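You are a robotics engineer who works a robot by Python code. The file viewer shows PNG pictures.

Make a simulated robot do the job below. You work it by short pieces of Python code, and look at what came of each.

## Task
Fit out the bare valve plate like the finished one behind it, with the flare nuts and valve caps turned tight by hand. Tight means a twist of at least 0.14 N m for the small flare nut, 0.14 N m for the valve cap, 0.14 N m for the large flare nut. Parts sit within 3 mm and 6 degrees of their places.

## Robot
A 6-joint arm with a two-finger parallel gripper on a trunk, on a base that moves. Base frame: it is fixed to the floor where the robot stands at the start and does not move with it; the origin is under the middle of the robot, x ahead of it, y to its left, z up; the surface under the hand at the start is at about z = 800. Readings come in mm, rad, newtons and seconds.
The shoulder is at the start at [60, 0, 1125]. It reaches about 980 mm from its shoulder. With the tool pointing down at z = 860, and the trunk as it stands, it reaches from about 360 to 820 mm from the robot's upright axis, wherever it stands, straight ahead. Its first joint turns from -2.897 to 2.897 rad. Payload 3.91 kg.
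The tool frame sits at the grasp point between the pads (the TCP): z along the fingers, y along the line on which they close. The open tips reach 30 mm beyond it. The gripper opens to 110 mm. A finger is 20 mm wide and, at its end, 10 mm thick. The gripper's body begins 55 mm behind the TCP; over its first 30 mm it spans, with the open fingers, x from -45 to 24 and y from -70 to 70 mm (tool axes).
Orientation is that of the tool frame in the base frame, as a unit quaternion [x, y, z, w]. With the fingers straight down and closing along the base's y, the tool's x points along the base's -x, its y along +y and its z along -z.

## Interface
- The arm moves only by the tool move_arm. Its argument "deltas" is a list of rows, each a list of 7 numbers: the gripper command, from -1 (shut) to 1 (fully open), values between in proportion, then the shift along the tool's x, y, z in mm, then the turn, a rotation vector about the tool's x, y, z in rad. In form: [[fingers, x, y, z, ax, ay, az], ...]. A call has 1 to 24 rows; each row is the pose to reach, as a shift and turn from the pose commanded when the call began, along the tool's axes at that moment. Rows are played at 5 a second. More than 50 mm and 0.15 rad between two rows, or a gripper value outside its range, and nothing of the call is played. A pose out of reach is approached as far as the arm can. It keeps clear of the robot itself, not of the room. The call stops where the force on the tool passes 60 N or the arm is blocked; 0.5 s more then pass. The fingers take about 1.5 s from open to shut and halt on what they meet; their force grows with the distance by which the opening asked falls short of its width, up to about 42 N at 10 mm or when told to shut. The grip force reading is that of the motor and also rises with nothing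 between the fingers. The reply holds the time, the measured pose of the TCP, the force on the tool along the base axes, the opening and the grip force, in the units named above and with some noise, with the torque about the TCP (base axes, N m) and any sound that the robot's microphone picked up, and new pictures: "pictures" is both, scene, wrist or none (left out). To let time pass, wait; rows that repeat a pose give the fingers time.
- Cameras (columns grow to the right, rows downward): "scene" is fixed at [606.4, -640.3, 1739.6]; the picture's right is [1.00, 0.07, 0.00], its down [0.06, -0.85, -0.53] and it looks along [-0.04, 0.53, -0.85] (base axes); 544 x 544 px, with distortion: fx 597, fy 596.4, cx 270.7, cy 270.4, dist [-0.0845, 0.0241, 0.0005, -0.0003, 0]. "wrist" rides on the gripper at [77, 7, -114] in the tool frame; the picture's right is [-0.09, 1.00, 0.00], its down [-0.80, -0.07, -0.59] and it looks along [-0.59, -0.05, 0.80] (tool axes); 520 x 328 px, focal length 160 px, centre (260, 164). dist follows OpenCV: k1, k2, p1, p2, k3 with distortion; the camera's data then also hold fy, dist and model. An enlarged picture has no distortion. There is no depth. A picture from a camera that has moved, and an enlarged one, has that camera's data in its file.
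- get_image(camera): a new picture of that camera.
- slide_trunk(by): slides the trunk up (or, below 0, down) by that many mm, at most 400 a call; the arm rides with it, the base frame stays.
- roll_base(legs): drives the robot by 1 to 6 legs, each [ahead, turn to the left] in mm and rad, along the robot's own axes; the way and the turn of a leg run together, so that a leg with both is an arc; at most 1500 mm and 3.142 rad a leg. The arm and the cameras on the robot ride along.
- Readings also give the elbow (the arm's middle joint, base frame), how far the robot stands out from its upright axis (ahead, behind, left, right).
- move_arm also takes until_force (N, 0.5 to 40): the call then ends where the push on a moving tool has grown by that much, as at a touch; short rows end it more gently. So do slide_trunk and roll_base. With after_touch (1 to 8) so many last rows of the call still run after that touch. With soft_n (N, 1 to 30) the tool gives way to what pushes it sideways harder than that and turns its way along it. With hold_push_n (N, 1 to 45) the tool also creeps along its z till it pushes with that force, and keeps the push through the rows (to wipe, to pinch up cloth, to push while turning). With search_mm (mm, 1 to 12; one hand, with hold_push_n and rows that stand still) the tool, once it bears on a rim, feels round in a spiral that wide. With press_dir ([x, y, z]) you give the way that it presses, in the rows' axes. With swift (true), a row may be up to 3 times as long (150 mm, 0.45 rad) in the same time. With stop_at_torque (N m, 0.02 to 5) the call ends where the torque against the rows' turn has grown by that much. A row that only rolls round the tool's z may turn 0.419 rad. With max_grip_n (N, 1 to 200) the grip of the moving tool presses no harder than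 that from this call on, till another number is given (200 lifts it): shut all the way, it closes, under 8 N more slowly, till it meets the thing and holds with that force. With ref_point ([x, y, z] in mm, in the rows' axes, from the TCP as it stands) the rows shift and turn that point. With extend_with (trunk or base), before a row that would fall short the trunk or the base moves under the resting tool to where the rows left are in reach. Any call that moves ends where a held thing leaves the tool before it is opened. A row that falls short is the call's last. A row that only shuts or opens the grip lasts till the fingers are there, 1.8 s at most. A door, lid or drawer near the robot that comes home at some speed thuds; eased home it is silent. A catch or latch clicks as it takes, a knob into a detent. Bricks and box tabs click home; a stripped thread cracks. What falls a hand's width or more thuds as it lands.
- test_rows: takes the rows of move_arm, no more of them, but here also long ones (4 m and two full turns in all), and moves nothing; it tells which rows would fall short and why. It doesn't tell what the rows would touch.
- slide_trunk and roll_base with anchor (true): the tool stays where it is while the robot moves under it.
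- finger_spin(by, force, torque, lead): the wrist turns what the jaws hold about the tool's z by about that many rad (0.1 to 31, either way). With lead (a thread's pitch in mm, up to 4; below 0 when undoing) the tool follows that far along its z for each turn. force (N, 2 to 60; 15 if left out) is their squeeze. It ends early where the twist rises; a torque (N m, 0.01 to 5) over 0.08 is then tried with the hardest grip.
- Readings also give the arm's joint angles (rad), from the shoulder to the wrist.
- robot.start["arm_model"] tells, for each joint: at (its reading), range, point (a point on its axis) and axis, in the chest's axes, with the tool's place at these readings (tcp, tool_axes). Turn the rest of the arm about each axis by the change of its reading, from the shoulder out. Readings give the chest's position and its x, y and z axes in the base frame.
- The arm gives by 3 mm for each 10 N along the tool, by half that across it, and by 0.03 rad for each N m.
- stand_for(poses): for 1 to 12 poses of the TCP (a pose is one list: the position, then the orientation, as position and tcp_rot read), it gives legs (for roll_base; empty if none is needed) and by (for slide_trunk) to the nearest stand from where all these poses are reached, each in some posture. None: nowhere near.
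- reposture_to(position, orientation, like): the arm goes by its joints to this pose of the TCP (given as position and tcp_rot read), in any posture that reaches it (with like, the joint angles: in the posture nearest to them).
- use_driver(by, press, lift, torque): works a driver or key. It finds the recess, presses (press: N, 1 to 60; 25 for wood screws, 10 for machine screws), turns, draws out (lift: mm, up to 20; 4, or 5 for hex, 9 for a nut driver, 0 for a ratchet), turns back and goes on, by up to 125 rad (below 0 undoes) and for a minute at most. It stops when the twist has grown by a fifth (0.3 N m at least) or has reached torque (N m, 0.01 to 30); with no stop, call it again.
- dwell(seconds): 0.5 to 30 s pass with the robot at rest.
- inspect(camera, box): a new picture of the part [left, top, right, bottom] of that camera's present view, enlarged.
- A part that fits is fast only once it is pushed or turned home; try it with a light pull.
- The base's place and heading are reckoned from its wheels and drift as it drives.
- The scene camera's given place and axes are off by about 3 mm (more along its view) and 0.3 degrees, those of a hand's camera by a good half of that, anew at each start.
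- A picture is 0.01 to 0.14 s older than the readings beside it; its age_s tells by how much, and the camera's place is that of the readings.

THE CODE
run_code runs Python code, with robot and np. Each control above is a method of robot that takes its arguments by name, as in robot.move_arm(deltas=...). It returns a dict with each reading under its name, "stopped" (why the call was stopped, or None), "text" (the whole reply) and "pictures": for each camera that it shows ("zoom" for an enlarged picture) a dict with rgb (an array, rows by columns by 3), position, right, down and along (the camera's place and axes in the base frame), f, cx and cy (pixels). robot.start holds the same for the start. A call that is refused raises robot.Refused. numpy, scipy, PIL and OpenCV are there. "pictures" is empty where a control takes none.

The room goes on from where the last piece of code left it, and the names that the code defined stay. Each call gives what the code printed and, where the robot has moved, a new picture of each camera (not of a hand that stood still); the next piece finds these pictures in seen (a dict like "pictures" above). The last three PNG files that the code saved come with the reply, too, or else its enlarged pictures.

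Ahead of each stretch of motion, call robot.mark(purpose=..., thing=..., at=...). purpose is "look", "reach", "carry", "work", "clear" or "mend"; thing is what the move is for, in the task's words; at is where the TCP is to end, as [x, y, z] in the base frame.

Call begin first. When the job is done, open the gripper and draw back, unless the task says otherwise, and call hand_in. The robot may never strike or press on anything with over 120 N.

Request:
begin()

```text
The code runs in /workdir/runs/start0.
time_s: 0.0
position: [345.3, -253.5, 1099.1]
tcp_rot: [0.0, 1.0, 0.0, 0.0]
wrist_force: [0.0, 0.3, 1.1]
ft_torque: [-0.02, -0.01, 0.0]
grip_width: 109.8
grip_force: 0.1
joint angles: [0.728, 0.105, 0.0, 2.185, 0.0, 0.853, -0.728]
elbow: [118.8, -51.1, 1517.8]
trunk travel left (down, up): [-550.0, 60.0]
robot x, y, heading: [0.0, 1.5, 0.002]
stands out: [405.0, 260.0, 263.0, 325.0]
chest position: [0.1, 0.4, 1124.7]
chest axes: [[1.0, 0.0001, 0.0], [-0.0001, 1.0, 0.0], [0.0, 0.0, 1.0]]
at 0 s; pictures: scene, wrist
```

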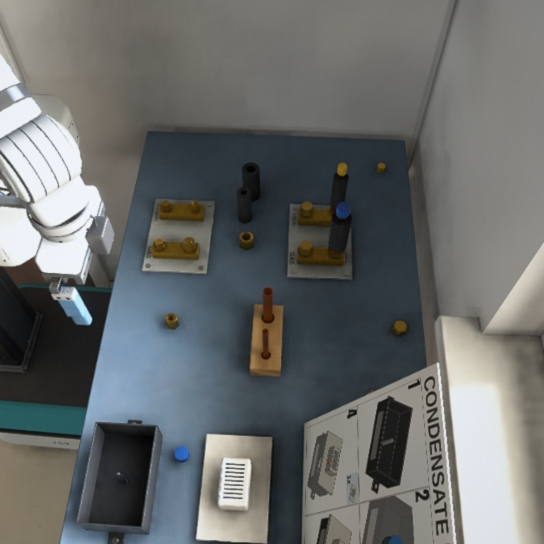

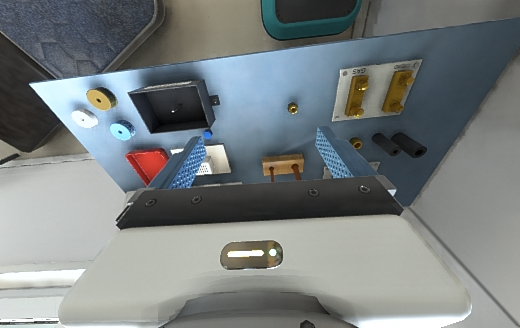

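```python
from PIL import Image
import json
print({k:v for k,v in robot.start.items() if k not in('pictures','text')})
for k,p in robot.start['pictures'].items(): print(k,{a:b for a,b in p.items() if a!='rgb'})
z=robot.inspect(camera='scene',box=[270,150,400,290])
print({a:b for a,b in z['pictures']['zoom'].items() if a!='rgb'}, z['pictures']['zoom']['rgb'].shape)
z=robot.inspect(camera='scene',box=[135,155,275,295])
z=robot.inspect(camera='scene',box=[150,270,300,390])
```

```text
{'stopped': None, 'time_s': 0.0, 'position': [345.3, -253.5, 1099.1], 'tcp_rot': [0.0, 1.0, 0.0, 0.0], 'wrist_force': [0.0, 0.3, 1.1], 'ft_torque': [-0.02, -0.01, 0.0], 'grip_width': 109.8, 'grip_force': 0.1, 'joint angles': [0.728, 0.105, 0.0, 2.185, 0.0, 0.853, -0.728], 'elbow': [118.8, -51.1, 1517.8], 'trunk travel left (down, up)': [-550.0, 60.0], 'robot x, y, heading': [0.0, 1.5, 0.002], 'stands out': [405.0, 260.0, 263.0, 325.0], 'chest position': [0.1, 0.4, 1124.7], 'chest axes': [[1.0, 0.0001, 0.0], [-0.0001, 1.0, 0.0], [0.0, 0.0, 1.0]], 'arm_model': {'at': [0.72763, 0.1042, 0.0, 2.18445, -0.00017, 0.85294, -0.72763], 'range': [[-2.86234, 2.86234], [-1.46608, 2.05949], [0.0, 0.0], [0.03491, 2.56563], [-2.86234, 2.86234], [-2.00713, 2.00713], [-3.00197, 3.00197]], 'point': [[60.0, 0.0, -159.8], [59.9, 0.0, 0.2], [69.3, -8.3, 119.5], [119.1, -52.7, 394.1], [204.2, -128.5, 344.6], [345.8, -254.5, 179.1], [345.8, -254.5, 109.1]], 'axis': [[0.0, 0.0, -1.0], [0.6651, 0.7468, 0.0], [0.0, 0.0, 0.0], [0.6651, 0.7468, 0.0], [0.5625, -0.5009, -0.6578], [0.665, 0.7468, 0.0], [0.0, 0.0, -1.0]], 'slides': [False, False, False, False, False, False, False], 'tcp': [345.8, -254.6, -25.9], 'tool_axes': [[-1.0, 0.0, 0.0], [0.0, 1.0, 0.0], [0.0, 0.0, -1.0]]}}
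scene {'position': array([ 606.4, -640.3, 1739.6]), 'right': array([0.9977, 0.0681, 0.    ]), 'down': array([ 0.0577, -0.8457, -0.5305]), 'along': array([-0.0361,  0.5293, -0.8477]), 'f': 597.0, 'cx': 270.7, 'cy': 270.4, 'fy': 596.4, 'dist': array([-0.0845,  0.0241,  0.0005, -0.0003,  0.    ]), 'model': 'radial', 'age_s': 0.099}
wrist {'position': array([ 269. , -247.2, 1212.6]), 'right': array([8.88e-02, 9.96e-01, 4.00e-04]), 'down': array([ 0.8012, -0.0718,  0.5941]), 'along': array([ 0.5918, -0.0524, -0.8044]), 'f': 159.9, 'cx': 260.0, 'cy': 164.0, 'age_s': 0.09}
{'position': array([ 606.4, -640.3, 1739.6]), 'right': array([0.9977, 0.0681, 0.    ]), 'down': array([ 0.0577, -0.8457, -0.5305]), 'along': array([-0.0361,  0.5293, -0.8477]), 'f': 2300.9, 'cx': 22.1, 'cy': 468.0, 'age_s': 0.099} (544, 544, 3)
at 0 s; pictures: 002_zoom.png, 003_zoom.png, 004_zoom.png
```

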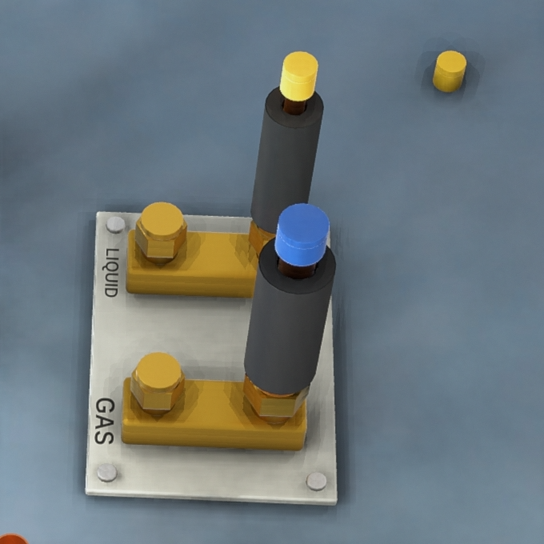

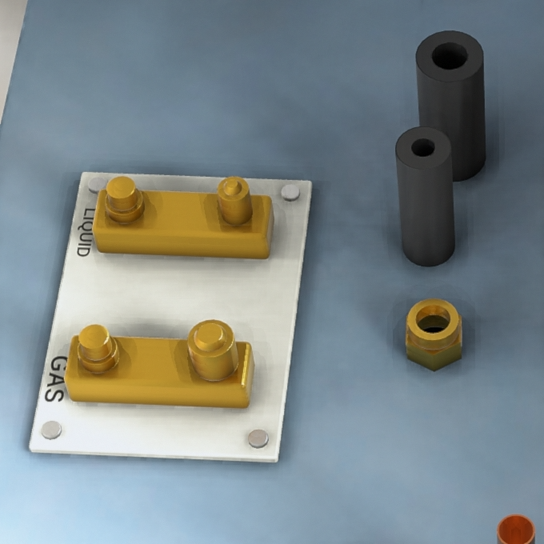

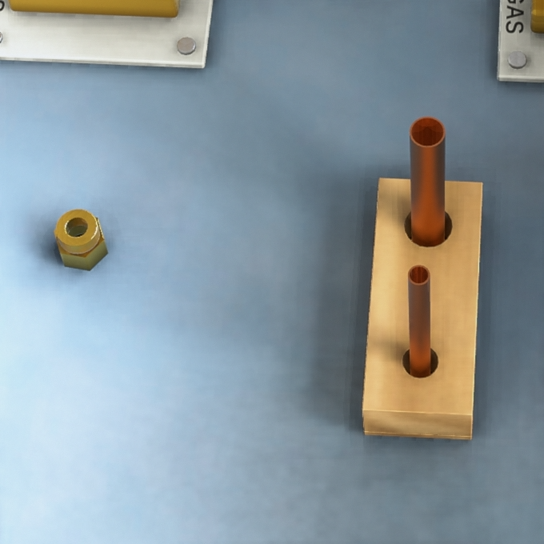

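```python
z=robot.inspect(camera='scene',box=[290,290,470,470])
z=robot.inspect(camera='scene',box=[70,380,250,544])
z=robot.inspect(camera='scene',box=[280,360,470,544])
```

```text
at 0 s; pictures: 005_zoom.png, 006_zoom.png, 007_zoom.png
```

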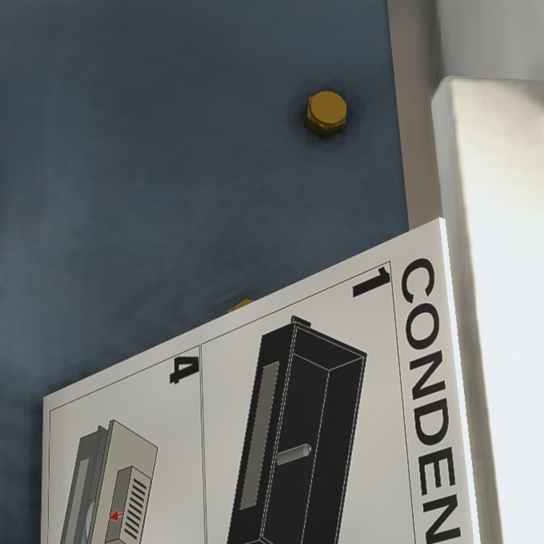

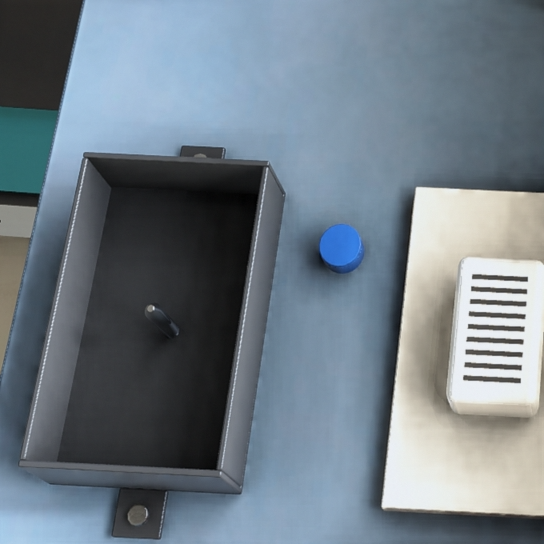

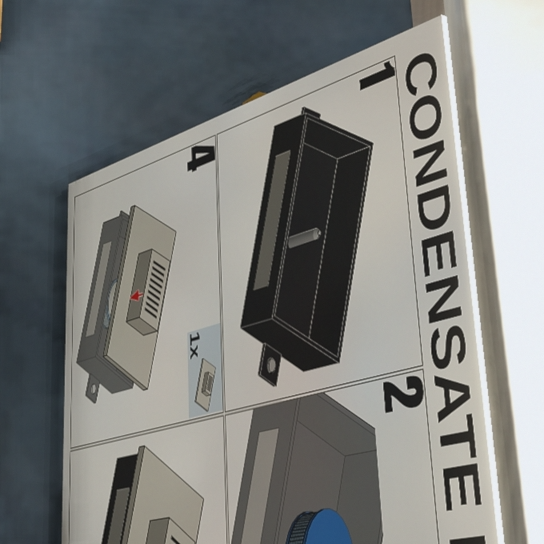

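```python
z=robot.inspect(camera='wrist',box=[320,40,440,190])
z=robot.inspect(camera='wrist',box=[50,60,230,200])
z=robot.inspect(camera='wrist',box=[200,80,340,200])
```

```text
at 0 s; pictures: 008_zoom.png, 009_zoom.png, 010_zoom.png
```

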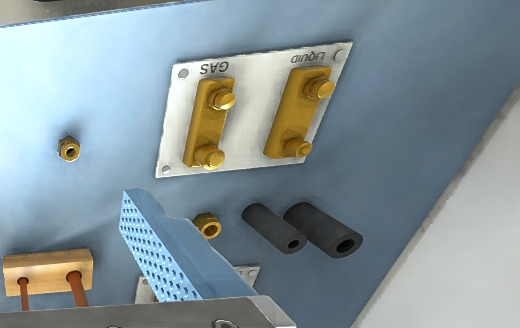

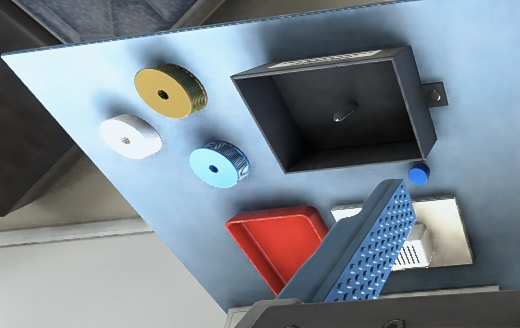

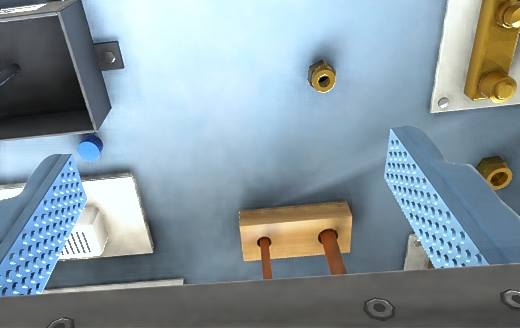

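```python
import cv2
from scipy.spatial.transform import Rotation as Rot
np.set_printoptions(precision=2,suppress=True,linewidth=150)
def ray(p,u,v):
    if 'dist' in p and p.get('dist') is not None and np.any(p['dist']):
        K=np.array([[p['f'],0,p['cx']],[0,p.get('fy',p['f']),p['cy']],[0,0,1]])
        x,y=cv2.undistortPoints(np.array([[[u,v]]],float),K,np.array(p['dist'],float))[0,0]
    else:
        x=(u-p['cx'])/p['f'];y=(v-p['cy'])/p['f']
    d=x*np.array(p['right'])+y*np.array(p['down'])+np.array(p['along'])
    return np.array(p['position'],float),d/np.linalg.norm(d)
def onz(p,u,v,z):
    o,d=ray(p,u,v);return o+d*(z-o[2])/d[2]
def proj(p,X):
    X=np.atleast_2d(np.array(X,float))-np.array(p['position'])
    c=np.stack([X@np.array(p['right']),X@np.array(p['down']),X@np.array(p['along'])],1)
    if 'dist' in p and p.get('dist') is not None and np.any(p['dist']):
        K=np.array([[p['f'],0,p['cx']],[0,p.get('fy',p['f']),p['cy']],[0,0,1]])
        return cv2.projectPoints(c,np.zeros(3),np.zeros(3),K,np.array(p['dist'],float))[0][:,0]
    return np.stack([c[:,0]/c[:,2]*p['f']+p['cx'],c[:,1]/c[:,2]*p['f']+p['cy']],1)
def tri(*obs):
    A=np.zeros((3,3));b=np.zeros(3);rs=[]
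    for p,u,v in obs:
        o,d=ray(p,u,v);M=np.eye(3)-np.outer(d,d);A+=M;b+=M@o;rs.append((o,M))
    X=np.linalg.solve(A,b)
    return X,[round(float(np.linalg.norm(M@(X-o))),2) for o,M in rs]
Z={}
def zoom(name,cam,box):
    Z[name]=robot.inspect(camera=cam,box=box)['pictures']['zoom'];return Z[name]
zoom('s_bare','scene',[135,190,225,280])
zoom('s_fin1','scene',[280,195,370,285])
zoom('s_fin2','scene',[295,155,385,245])
```

```text
at 0 s; pictures: 011_zoom.png, 012_zoom.png, 013_zoom.png
```

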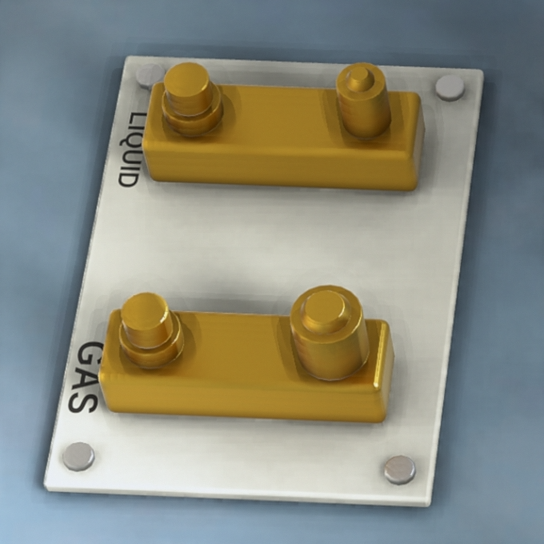

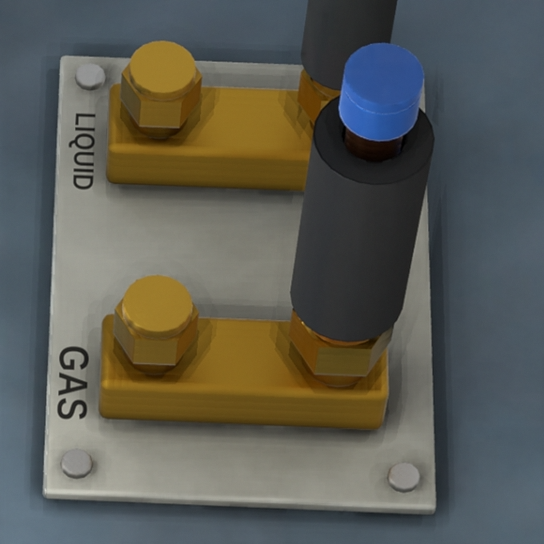

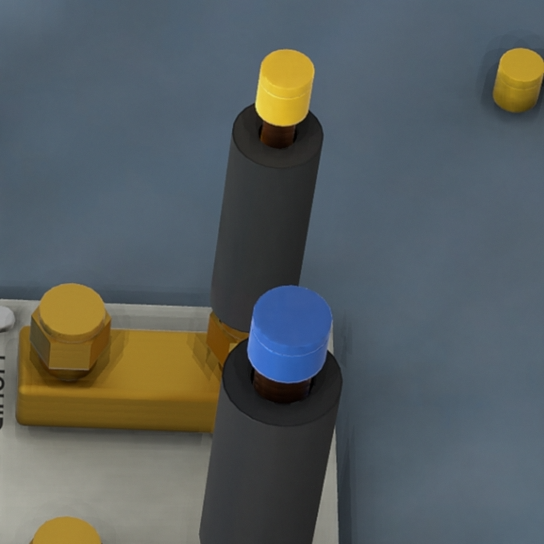

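```python
zoom('s_slv','scene',[205,160,295,250])
zoom('s_pipe','scene',[222,285,312,375])
zoom('s_snut','scene',[127,276,217,366])
```

```text
at 0 s; pictures: 014_zoom.png, 015_zoom.png, 016_zoom.png
```

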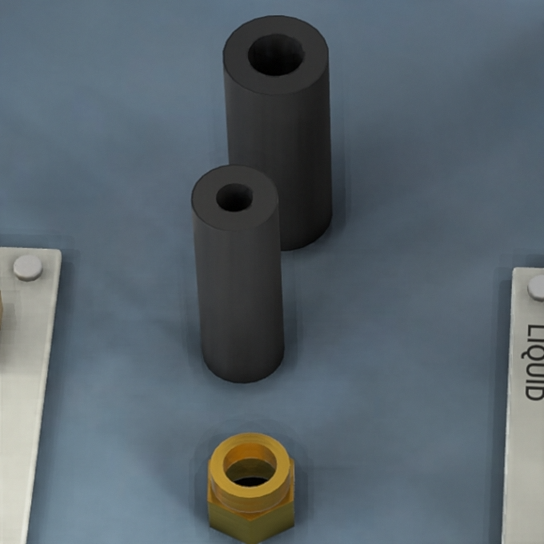

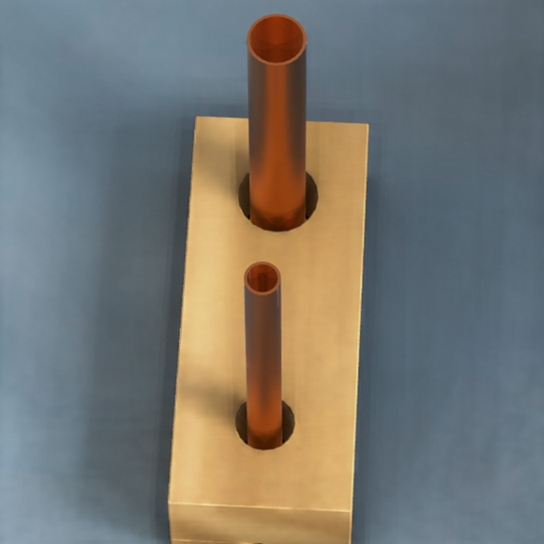

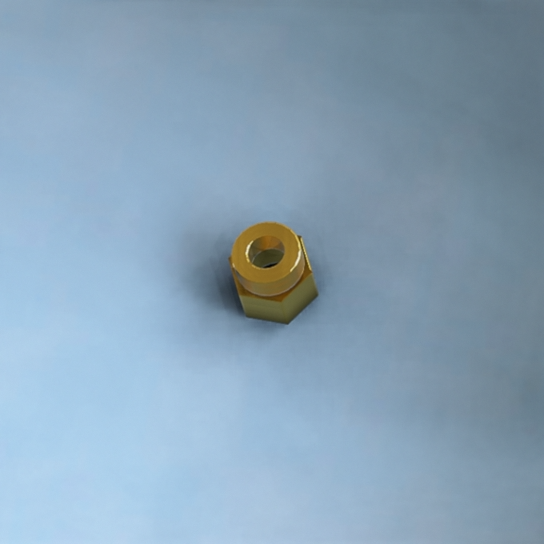

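```python
zoom('s_vcap','scene',[340,310,430,400])
zoom('s_blue','scene',[137,410,227,500])
zoom('s_yel','scene',[336,125,426,215])
```

```text
at 0 s; pictures: 017_zoom.png, 018_zoom.png, 019_zoom.png
```

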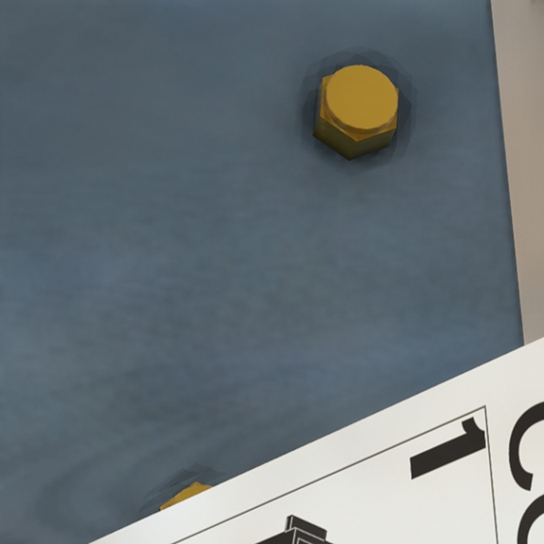

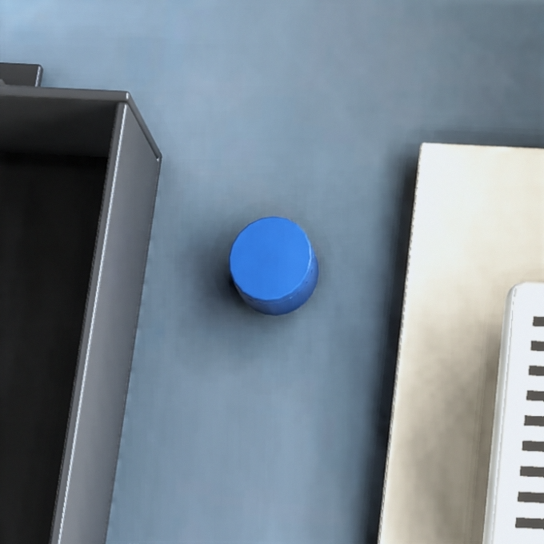

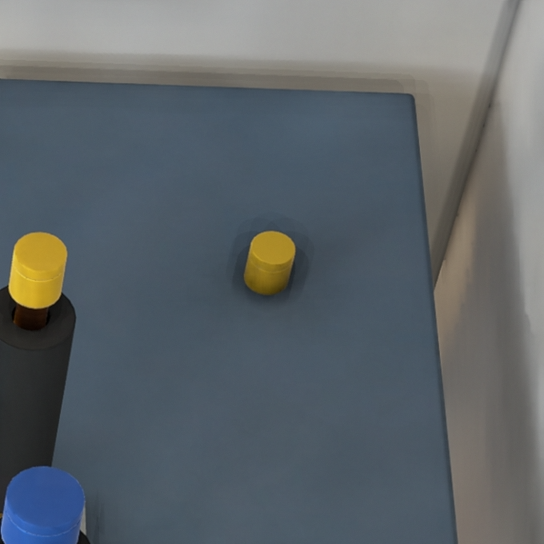

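```python
zoom('w_bare','wrist',[330,60,425,125])
zoom('w_slv','wrist',[340,115,435,175])
zoom('w_pipe','wrist',[245,95,335,185])
```

```text
at 0 s; pictures: 020_zoom.png, 021_zoom.png, 022_zoom.png
```

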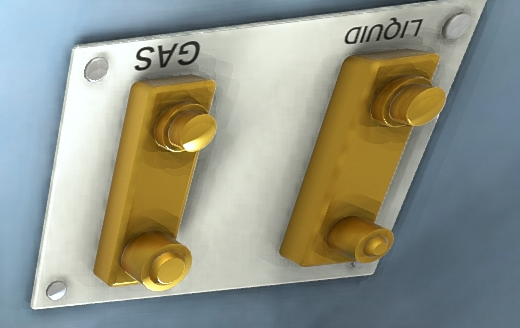

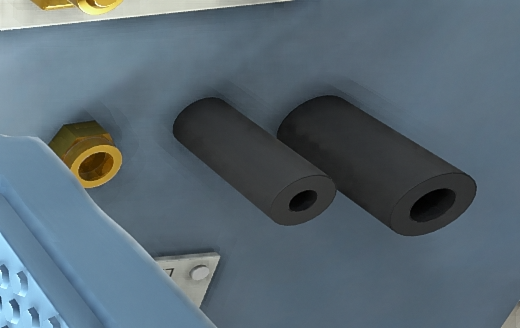

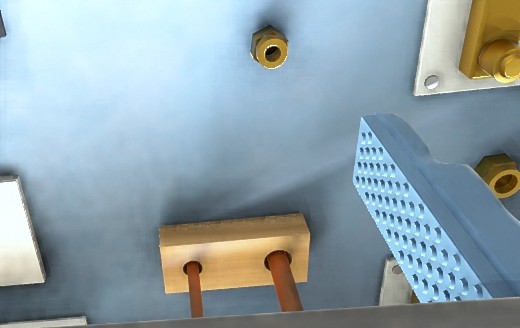

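```python
sb,wb=Z['s_bare'],Z['w_bare']
pts={
'screw gas near':((sb,79,455),(wb,96,68)),
'screw gas far':((sb,400,468),(wb,56,290)),
'screw liq near':((sb,150,75),(wb,457,25)),
'corner gas near':((sb,44,487),(wb,75,46)),
'corner gas far':((sb,431,502),(wb,33,308)),
'gas stud top':((sb,145,313),(wb,198,133)),
'liq stud top':((sb,186,79),(wb,427,105)),
'gas cone top':((sb,325,305),(wb,170,271)),
'liq cone top':((sb,360,73),(wb,378,245)),
'lnut top':((Z['s_slv'],250,465),(Z['w_slv'],97,166)),
'sslv top':((Z['s_slv'],235,197),(Z['w_slv'],304,200)),
'lslv top':((Z['s_slv'],276,54),(Z['w_slv'],433,204)),
'snut top':((Z['s_snut'],266,252),(Z['w_pipe'],272,53)),
'lhole':((Z['s_pipe'],278,197),(Z['w_pipe'],278,260)),
'shole':((Z['s_pipe'],265,423),(Z['w_pipe'],192,268)),
}
for k,o in pts.items(): print(k,*tri(*o))
```

```text
screw gas near [336.21 -59.75 801.41] [0.82, 0.82]
screw gas far [437.04 -59.21 804.27] [0.56, 0.56]
screw liq near [333.13  92.18 800.92] [0.2, 0.2]
corner gas near [326.87 -70.32 799.15] [0.45, 0.45]
corner gas far [447.5  -67.9  800.09] [0.2, 0.2]
gas stud top [358.24 -29.52 839.16] [0.23, 0.23]
liq stud top [355.85  62.12 838.78] [0.44, 0.44]
gas cone top [414.63 -29.28 847.67] [0.31, 0.31]
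liq cone top [412.29  63.49 843.78] [0.29, 0.29]
lnut top [516.43   5.02 821.22] [0.52, 0.52]
sslv top [507.99  67.2  876.34] [0.67, 0.67]
lslv top [515.55 126.44 876.21] [0.7, 0.7]
snut top [ 400.74 -176.64  821.32] [0.99, 0.99]
lhole [ 569.47 -167.88  828.97] [0.23, 0.23]
shole [ 570.66 -238.79  830.51] [0.7, 0.7]
at 0 s; pictures: none, as the robot has not moved
```

```python
def onv(p,u,v,xy):
    o,d=ray(p,u,v);t=((np.array(xy)-o[:2])@d[:2])/(d[:2]@d[:2]);X=o+t*d;return X
def size(p,X,px): return px*((np.array(X)-p['position'])@p['along'])/p['f']
sp=Z['s_pipe']
a=onv(sp,277,39,(569.5,-167.9));print('lpipe top',a,size(sp,a,59), 'hole',size(sp,[569,-168,829],80))
a=onv(sp,262,278,(570.6,-238.8));print('spipe top',a,size(sp,a,37),'hole',size(sp,[569,-238,829],59))
f1,f2=Z['s_fin1'],Z['s_fin2']
for n,(u,v) in dict(s1=(77,462),s2=(404,476),s3=(90,76)).items(): print(n,onz(f1,u,v,803))
for n,(u,v) in dict(s1=(79,455),s2=(400,468),s3=(150,75),s4=(451,86)).items(): print('bare',n,onz(sb,u,v,803))
print('gas cone',size(sb,[414,-29,848],70),size(sb,[414,-29,848],46),'liq',size(sb,[412,63,844],48),size(sb,[412,63,844],26),'stud',size(sb,[358,-29,839],47),size(sb,[358,-29,830],66))
sl=Z['s_slv']
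print('lnut',size(sl,[516,5,821],80),size(sl,[516,5,821],52),size(sl,[516,5,810],88))
print('sslv',size(sl,[508,67,876],87),size(sl,[508,67,876],37),'lslv',size(sl,[515,126,876],106),size(sl,[515,126,876],57))
print('snut',size(Z['s_snut'],[400,-176,821],69),size(Z['s_snut'],[400,-176,821],38))
a=onz(Z['s_vcap'],362,97,817);print('vcap1',a,size(Z['s_vcap'],a,72))
a=onz(Z['s_vcap'],200,515,817);print('vcap2~',a)
a=onz(Z['s_blue'],270,258,816);print('blue',a,size(Z['s_blue'],a,80))
a=onz(Z['s_yel'],273,247,816);print('yel',a,size(Z['s_yel'],a,46))
S0=robot.start['pictures']['scene']
print('board bottom',onz(S0,304,424,799),onz(S0,302,543,799))
o,d=ray(S0,439,363)
for y in(-300,-320,-340,-360): print(o+d*(y-o[1])/d[1])
print('table',onz(S0,148,131,798),onz(S0,405,140,798),onz(S0,60,543,798),onz(S0,427,365,798))
print('box',onz(S0,160,425,850),onz(S0,97,422,850))
```

```text
lpipe top [ 569.64 -167.89  919.31] 15.541791196167443 hole 22.77694268224819
spipe top [ 570.87 -238.78  921.33] 9.342208989912697 hole 16.189756775180857
s1 [607.4  -54.99 803.  ]
s2 [707.68 -53.22 803.  ]
s3 [604.4   95.04 803.  ]
bare s1 [336.82 -59.82 803.  ]
bare s2 [436.89 -57.78 803.  ]
bare s3 [333.78  90.31 803.  ]
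bare s4 [434.29  92.51 803.  ]
gas cone 21.25684832135968 13.968786039750647 liq 15.275985575713523 8.274492186844826 stud 14.39925269057669 20.360985240265002
lnut 25.055455635157355 16.286046162852283 27.789745268028874
sslv 26.919964025869035 11.448720332840853 lslv 33.71433671563571 18.129407479162598
snut 19.940419315540368 10.981680202761364
vcap1 [ 798.77 -162.22  817.  ] 20.866973469028046
vcap2~ [ 748.99 -292.12  817.  ]
blue [ 452.13 -405.11  816.  ] 20.92871581624174
yel [777.83 207.   816.  ] 15.90120605546882
board bottom [ 639.65 -340.36  799.  ] [ 644.22 -520.11  799.  ]
[ 816.24 -300.    978.69]
[ 803.91 -320.   1023.41]
[ 791.58 -340.   1068.13]
[ 779.24 -360.   1112.85]
table [272.29 290.73 798.  ] [835.25 302.11 798.  ] [ 288.3  -547.64  798.  ] [ 845.13 -224.16  798.  ]
box [ 419.24 -373.68  850.  ] [ 321.66 -376.57  850.  ]
at 0 s; pictures: none, as the robot has not moved
```

```python
G=(685.2,-24.4);L=(683,68.3)
def hz(p,u,v,xy,r=0):
    # near-side rim point: move the axis toward the camera by r
    e=p['position'][:2]-np.array(xy);e/=np.linalg.norm(e)
    return onv(p,u,v,np.array(xy)+r*e)
print('blue top',hz(f1,383,77,G),'blue bottom',hz(f1,376,142,G,10.5))
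print('slv top',hz(f1,370,184,G,17),'slv bot',hz(f1,345,338,G,17),'nut bottom',hz(f1,335,376,G,13.5),'nut hex top',hz(f1,337,345,G,13.5))
print('yel top',hz(f2,287,70,L),'bot',hz(f2,280,126,L,8),'slv top',hz(f2,275,168,L,13.5),'bot',hz(f2,250,333,L,13.5))
print('vcap top',hz(f1,159,303,(628.9,-24.6)),'vcap bottom',hz(f1,152,366,(628.9,-24.6),10.5),hz(f1,163,66,(626.5,67)))
print('block top',hz(sb,250,380,(387,-29.4),12),'bottom',hz(sb,247,417,(387,-29.4),12))
print('gas thread top',hz(sb,326,316,(414.6,-29.3)),'bottom',hz(sb,331,381,(414.6,-29.3),10.6))
print('liq thread top',hz(sb,361,85,(412.3,63.5)),'bottom',hz(sb,366,137,(412.3,63.5),7.6))
print('stud shoulder',hz(sb,153,353,(358.2,-29.5),10),hz(sb,153,368,(358.2,-29.5),10),hz(sb,150,347,(358.2,-29.5),7.2))
print('lnut',hz(sl,251,543,(516.4,5),15.5),hz(sl,251,514,(516.4,5),15.5),hz(sl,251,513,(516.4,5),12.5))
print('slv bottoms',hz(sl,243,383,(508,67.2),13.5))
print('blue loose',hz(Z['s_blue'],279,316,(452.1,-405.1),10.5),'yel',hz(Z['s_yel'],266,296,(777.8,207),8))
print('vcap loose',hz(Z['s_vcap'],350,160,(798.8,-162.2),12.5))
zoom('s_fn','scene',[315,225,365,275])
zoom('s_fn2','scene',[315,190,365,240])
```

```text
blue top [684.76 -24.34 961.57] blue bottom [684.47 -34.89 946.07]
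slv top [683.93 -41.38 935.33] slv bot [684.23 -41.42 858.91] nut bottom [683.63 -37.81 832.94] nut hex top [682.7  -37.69 849.49]
yel top [683.35  68.26 959.66] bot [682.91  60.26 944.45] slv top [682.7   54.75 932.21] bot [682.73  54.75 853.64]
vcap top [629.25 -24.61 847.29] vcap bottom [628.45 -35.09 828.63] [627.25  66.98 845.8 ]
block top [390.09 -41.04 822.29] bottom [386.72 -42.29 802.99]
gas thread top [414.39 -29.36 842.45] bottom [415.21 -40.23 823.09]
liq thread top [412.    63.42 838.2 ] bottom [412.81  55.75 821.08]
stud shoulder [361.05 -39.14 831.39] [359.91 -39.61 823.73] [359.63 -36.69 830.93]
lnut [517.34 -10.52 799.74] [517.89 -10.44 815.84] [517.49  -7.47 812.04]
slv bottoms [508.87  53.69 797.17]
blue loose [ 454.33 -416.28  801.63] yel [777.69 198.86 799.91]
vcap loose [ 797.48 -175.17  801.82]
at 0 s; pictures: 023_zoom.png, 024_zoom.png
```

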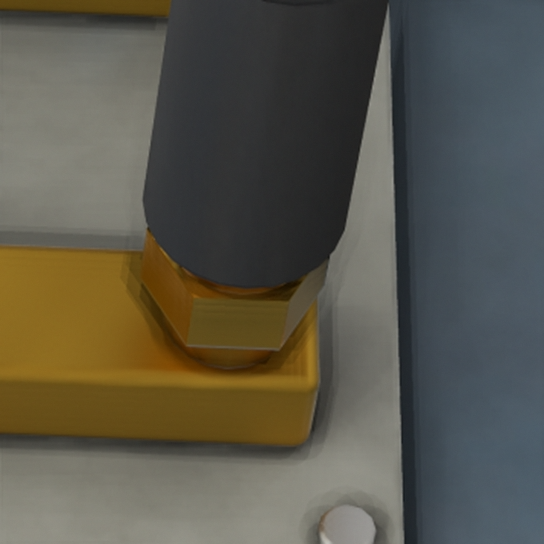

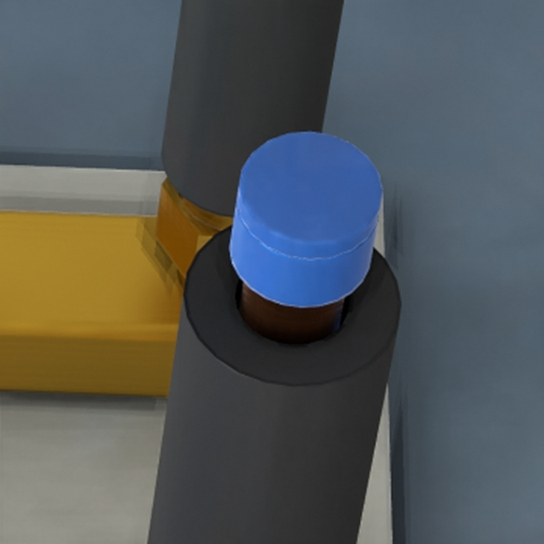

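```python
AM=robot.start['arm_model']
from scipy.optimize import least_squares
def fk(q,chest=np.array([0,0,1124.7]),full=False):
    R=np.eye(3);t=np.zeros(3);P=[]
    for i in range(7):
        a=np.array(AM['axis'][i]);p=np.array(AM['point'][i])
        P.append(R@p+t+chest)
        if np.linalg.norm(a)<.5: continue
        Ri=Rot.from_rotvec(a/np.linalg.norm(a)*(q[i]-AM['at'][i])).as_matrix()
        t=R@(p-Ri@p)+t;R=R@Ri
    X=R@np.array(AM['tcp'])+t+chest;RR=R@np.array(AM['tool_axes']).T
    return (X,RR,np.array(P)) if full else (X,RR)
RG=np.array(AM['range']);idx=[0,1,3,4,5,6]
def ik(X,R,q0,chest=np.array([0,0,1124.7])):
    def f(v):
        q=np.zeros(7);q[idx]=v;x,r=fk(q,chest)
        return np.r_[x-X,200*Rot.from_matrix(r.T@R).as_rotvec()]
    s=least_squares(f,np.clip(np.array(q0)[idx],RG[idx,0]+1e-3,RG[idx,1]-1e-3),bounds=(RG[idx,0],RG[idx,1]))
    q=np.zeros(7);q[idx]=s.x;return q,np.linalg.norm(s.fun)
def ori(b,th=0):
    # b: azimuth (deg) toward which the hand's body leans / away from camera side; th: tilt (deg)
    b=np.radians(b);th=np.radians(th);h=-np.array([np.cos(b),np.sin(b),0]);up=np.array([0,0,1.])
    x=np.cos(th)*h+np.sin(th)*up;z=np.sin(th)*h-np.cos(th)*up
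    return np.stack([x,np.cross(z,x),z],1)
q0=np.array(robot.start['joint angles'])
for n,X,R in [('vcap1',(799,-162,832),ori(0)),('vcap2',(749,-292,832),ori(0)),('yel',(778,207,832),ori(0)),('gstud',(358,-29.5,860),ori(0)),('lstud',(356,62,860),ori(0)),('gstud hi',(358,-29.5,910),ori(0)),('gcone hi',(414,-29,1060),ori(0)),('blue',(452,-405,832),ori(0))]:
    q,e=ik(np.array(X,float),R,q0);print(n,q,round(e,2),robot.stand_for(poses=[list(X)+list(Rot.from_matrix(R).as_quat())])['text'][:150].replace('\n',' | '))
for b in range(-150,151,30):
    R=ori(b,35);X=np.array([414,-29,841])-20*R[:,2]
    q,e=ik(X,R,[0,.3,0,2,0,1,-np.radians(b)]);print(b,q,round(e,2))
print(tri((S0,304,424),(robot.start['pictures']['wrist'],241.5,182.5)))
zoom('s_hand','scene',[0,170,170,340])
```

```text
vcap1 [ 0.22  1.42  0.    0.55 -0.    1.17 -0.22] 0.0 legs: [[0.0, -0.464], [167.7, 0.0], [0.0, 0.464]] | by: 0.0
vcap2 [ 0.4   1.37  0.    0.65 -0.    1.11 -0.4 ] 0.0 legs: [[0.0, -0.464], [167.7, 0.0], [0.0, 0.464]] | by: 0.0
yel [-0.28  1.37  0.    0.67 -0.    1.11  0.28] 0.0 legs: [[0.0, -0.321], [237.2, 0.0], [0.0, 0.321]] | by: 0.0
gstud [ 0.1   0.6   0.    2.53 -0.    0.02 -0.09] 0.0 legs: [] | by: 0.0
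lstud [-0.21  0.6   0.    2.52 -0.    0.02  0.21] 0.0 legs: [] | by: 0.0
gstud hi [ 0.1   0.43  0.    2.55 -0.    0.17 -0.1 ] 0.0 legs: [] | by: 0.0
gcone hi [ 0.08  0.11  0.    2.31 -0.    0.72 -0.08] 0.0 legs: [] | by: 0.0
blue [ 0.8   0.92  0.    1.68 -0.    0.54 -0.8 ] 0.0 legs: [] | by: 0.0
-150 [ 0.38  0.74  0.    2.57  2.35  0.7  -0.16] 11.1
-120 [ 0.45  0.73  0.    2.44  1.69  0.61 -0.06] 0.0
-90 [0.42 0.76 0.   2.25 1.   0.67 0.19] 0.0
-60 [0.32 0.81 0.   2.09 0.55 0.81 0.23] 0.0
-30 [0.2  0.84 0.   1.98 0.23 0.92 0.13] 0.0
0 [ 0.06  0.85  0.    1.95 -0.04  0.95 -0.02] 0.0
30 [-0.08  0.83  0.    2.01 -0.32  0.89 -0.17] 0.0
60 [-0.2   0.79  0.    2.14 -0.67  0.77 -0.23] 0.0
90 [-0.28  0.75  0.    2.31 -1.19  0.64 -0.13] 0.0
120 [-0.28  0.73  0.    2.5  -1.93  0.64  0.14] 0.0
150 [-0.17  0.74  0.    2.57 -2.49  0.7   0.09] 22.59
(array([ 639.21, -343.64,  808.77]), [0.18, 0.18])
at 0 s; pictures: scene, wrist, 033_zoom.png
```

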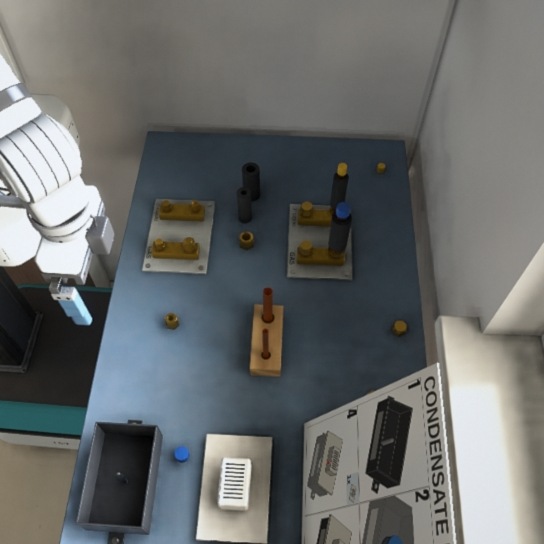

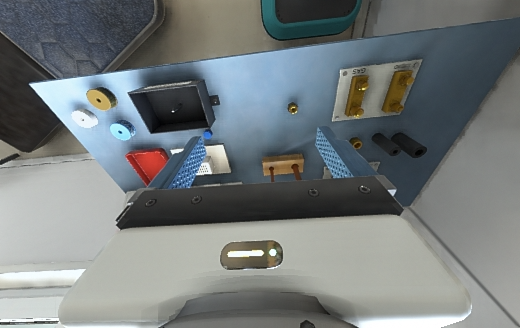

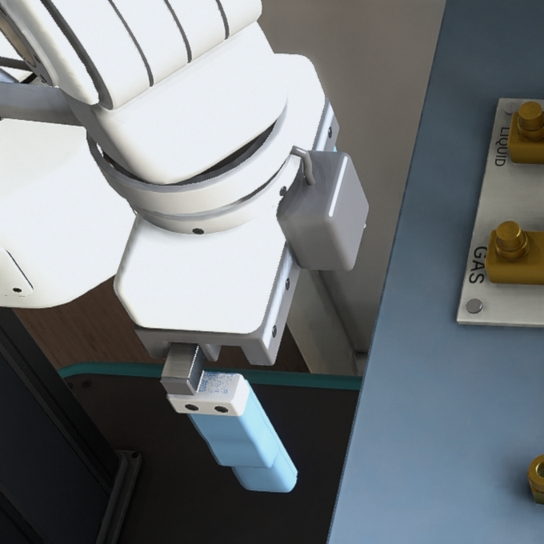

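```python
CMD=[np.array([345.3,-253.5,1099.1]),ori(0)]
def rel(X,R,g,base=None):
    X0,R0=base or CMD
    return [float(g)]+[float(v) for v in R0.T@(np.array(X,float)-X0)]+[float(v) for v in Rot.from_matrix(R0.T@R).as_rotvec()]
def test(poses):
    r=robot.test_rows(deltas=[rel(X,R,1) for X,R in poses]);return r['text']
print(test([((799,-162,1000),ori(0)),((799,-162,900),ori(0)),((799,-162,832),ori(0))]))
print(test([((778,207,1000),ori(0)),((778,207,900),ori(0)),((778,207,832),ori(0))]))
print(test([((749,-292,900),ori(90)),((749,-292,832),ori(90))]))
print(test([((358,-29.5,950),ori(0)),((358,-29.5,900),ori(0)),((358,-29.5,860),ori(0)),((356,62,900),ori(0)),((356,62,860),ori(0))]))
ps=[]
for b in (0,30,60,90,60,30,0,-30,-60,-90,-120):
    R=ori(b,35);ps.append((np.array([414,-29,841])-20*R[:,2],R))
print(test(ps))
def draw(p,segs,name,col=(255,0,0),sc=2):
    im=cv2.resize(p['rgb'].copy(),None,fx=sc,fy=sc,interpolation=cv2.INTER_CUBIC)
    for s in segs:
        uv=(proj(p,s)+0.5)*sc-0.5
        cv2.polylines(im,[np.round(uv*16).astype(np.int32)],False,col,1,cv2.LINE_AA,4)
    if name: Image.fromarray(im).save(name)
    return im
def circ(c,r,R=np.eye(3),n=48):
    a=np.linspace(0,2*np.pi,n+1);return np.array(c)+np.stack([r*np.cos(a),r*np.sin(a),0*a],1)@R.T
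def rect(x0,x1,y0,y1,z): return np.array([[x0,y0,z],[x1,y0,z],[x1,y1,z],[x0,y1,z],[x0,y0,z]],float)
T=lambda P:P@ori(0).T+CMD[0]
draw(Z['s_hand'],[T(rect(-24,24,-70,70,-55)),T(rect(-45,24,-70,70,-85)),T(rect(-10,10,-65,-55,30)),T(rect(-10,10,55,65,30)),T(circ((0,0,-135),45))],'h.png');
```

```text
every row is in reach
every row is in reach
every row is in reach
every row is in reach
every row is in reach
at 0 s; pictures: scene, wrist, h.png
```

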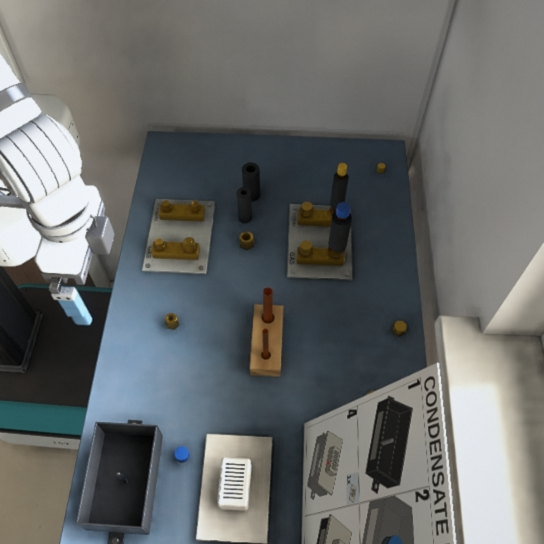

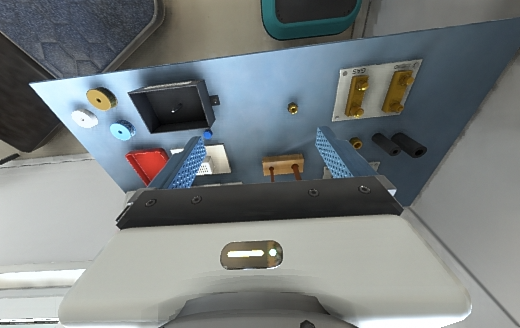

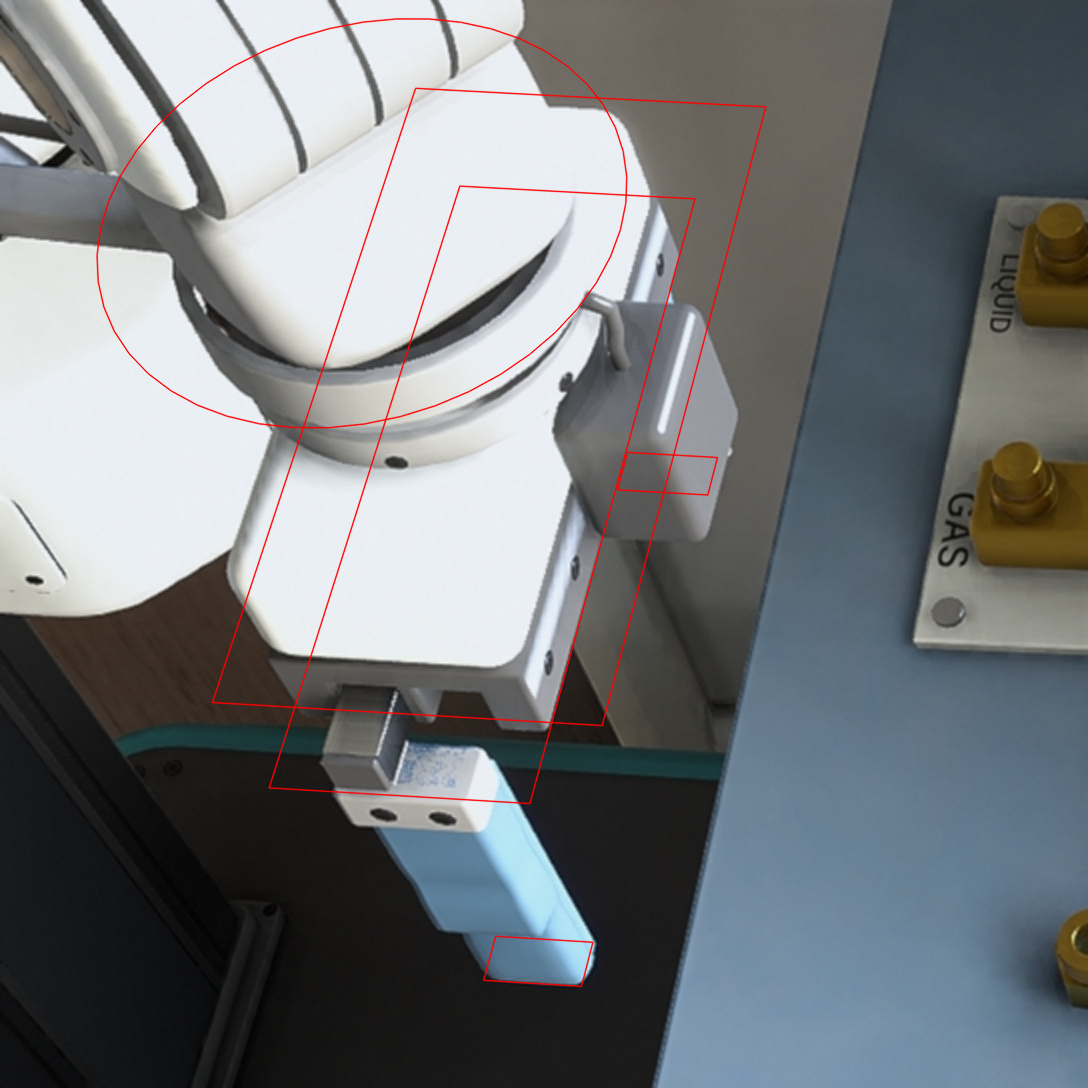

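```python
for dz in(-100,-150):
  ch=np.array([0,0,1124.7+dz]);print(dz)
  for n,X,R in [('vcap1',(799,-162,832),ori(0)),('vcap1 hi',(799,-162,950),ori(0)),('yel hi',(778,207,960),ori(0)),('gstud',(358,-29.5,860),ori(0)),('lstud',(356,62,860),ori(0)),('gcone hi',(414,-29,1060),ori(0)),('blue',(452,-405,832),ori(0))]:
    q,e=ik(np.array(X,float),R,q0,ch);print(n,q,round(e,2))
  for b in range(-120,121,60):
    R=ori(b,35);X=np.array([414,-29,841])-20*R[:,2]
    q,e=ik(X,R,[0,.3,0,2,0,1,-np.radians(b)],ch);X=X+[0,0,150];q2,e2=ik(X,R,q,ch);print(b,q,round(e,2),q2,round(e2,2))
def hexang(p,uvs,z):
    P=np.array([onz(p,u,v,z)[:2] for u,v in uvs]);d=np.diff(P,axis=0)
    print(P.tolist(),np.linalg.norm(d,axis=1),np.degrees(np.arctan2(d[:,1],d[:,0]))%60)
hexang(Z['s_vcap'],[(322,77),(320,121),(356,141),(397,124)],813)
hexang(Z['s_vcap'],[(314,137),(350,160),(390,145)],800)
hexang(Z['s_snut'],[(246,316),(288,324),(319,293)],800)
hexang(Z['s_slv'],[(209,524),(251,543),(294,524)],800)
for z in(0,800,900,1000): print(z,onz(S0,437,318,z),onz(S0,466,540,z),onz(S0,433,310,z),onz(S0,482,333,z))
zoom('s_right','scene',[380,250,544,414]);
```

```text
-100
vcap1 [ 0.22  1.26  0.    0.62 -0.    1.27 -0.22] 0.0
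vcap1 hi [ 0.22  1.19  0.    0.45 -0.    1.51 -0.22] 0.0
yel hi [-0.28  1.11  0.    0.57 -0.    1.46  0.28] 0.0
gstud [ 0.1   0.26  0.    2.54 -0.    0.34 -0.1 ] 0.0
lstud [-0.21  0.27  0.    2.53 -0.    0.34  0.21] 0.0
gcone hi [ 0.08 -0.04  0.    2.16 -0.    1.02 -0.08] 0.0
blue [ 0.8   0.74  0.    1.71 -0.    0.7  -0.8 ] 0.0
-120 [0.45 0.42 0.   2.48 1.3  0.64 0.42] 0.0 [0.45 0.02 0.   2.39 0.83 0.88 1.05] 0.0
-60 [0.32 0.57 0.   2.12 0.47 0.99 0.35] 0.0 [0.32 0.27 0.   2.04 0.4  1.33 0.52] 0.0
0 [ 0.06  0.63  0.    1.99 -0.04  1.14 -0.03] 0.0 [ 0.06  0.36  0.    1.91 -0.03  1.48 -0.05] 0.0
60 [-0.2   0.55  0.    2.17 -0.56  0.94 -0.39] 0.0 [-0.2   0.24  0.    2.09 -0.47  1.27 -0.6 ] 0.0
120 [-0.28  0.39  0.    2.54 -1.51  0.59 -0.36] 0.0 [-0.28 -0.03  0.    2.44 -0.9   0.79 -1.14] 0.0
-150
vcap1 [ 0.22  1.21  0.    0.59 -0.    1.35 -0.22] 0.0
vcap1 hi [ 0.22  1.24  0.    0.2  -0.    1.69 -0.22] 2.83
yel hi [-0.28  1.15  0.    0.36 -0.    1.63  0.28] 0.0
gstud [ 0.1   0.12  0.    2.51 -0.    0.52 -0.1 ] 0.0
lstud [-0.21  0.12  0.    2.5  -0.    0.52  0.21] 0.0
gcone hi [ 0.08 -0.09  0.    2.07 -0.    1.16 -0.08] 0.0
blue [ 0.8   0.65  0.    1.69 -0.    0.79 -0.8 ] 0.0
-120 [0.45 0.27 0.   2.47 1.11 0.69 0.66] 0.0 [ 0.45 -0.07  0.    2.32  0.75  1.    1.19] 0.0
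-60 [0.32 0.46 0.   2.12 0.44 1.09 0.41] 0.0 [0.32 0.2  0.   1.98 0.39 1.45 0.57] 0.0
0 [ 0.06  0.53  0.    1.98 -0.04  1.24 -0.04] 0.0 [ 0.06  0.3   0.    1.85 -0.03  1.6  -0.05] 0.0
60 [-0.2   0.43  0.    2.16 -0.52  1.04 -0.47] 0.0 [-0.2   0.17  0.    2.03 -0.45  1.39 -0.67] 0.0
120 [-0.28  0.23  0.    2.53 -1.27  0.62 -0.66] 0.0 [-0.28 -0.12  0.    2.37 -0.79  0.9  -1.31] 0.0
[[788.2611834199921, -154.39772515226292], [787.0906132020286, -168.77300710734482], [797.2041129663924, -174.51179685777794], [809.3105683862883, -168.22342549637398]] [14.42 11.63 13.64] [25.34 30.43 27.45]
[[787.6559793336983, -167.5109268719155], [797.8466208467986, -174.26926127470938], [809.7529567956386, -168.60174953082532]] [12.23 13.19] [26.45 25.45]
[[393.8442478925353, -186.14303213948034], [406.50100802346424, -187.88320387466945], [414.0302018910444, -177.23998040875586]] [12.78 13.04] [52.17 54.72]
[[503.44030905785894, -4.371682177270145], [517.3687671420214, -10.697310859077561], [530.3132909108657, -2.537413294650378]] [15.3 15.3] [35.57 32.23]
0 [1091.89  298.48    0.  ] [1124.09 -385.34    0.  ] [1080.78  327.74    0.  ] [1236.18  252.51    0.  ]
800 [ 868.62 -133.24  800.  ] [ 886.02 -502.59  800.  ] [ 862.63 -117.44  800.  ] [ 946.56 -158.07  800.  ]
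900 [ 840.72 -187.21  900.  ] [ 856.26 -517.25  900.  ] [ 835.36 -173.08  900.  ] [ 910.36 -209.4   900.  ]
1000 [ 812.81 -241.17 1000.  ] [ 826.5 -531.9 1000. ] [ 808.09 -228.73 1000.  ] [ 874.15 -260.72 1000.  ]
at 0 s; pictures: 041_zoom.png
```

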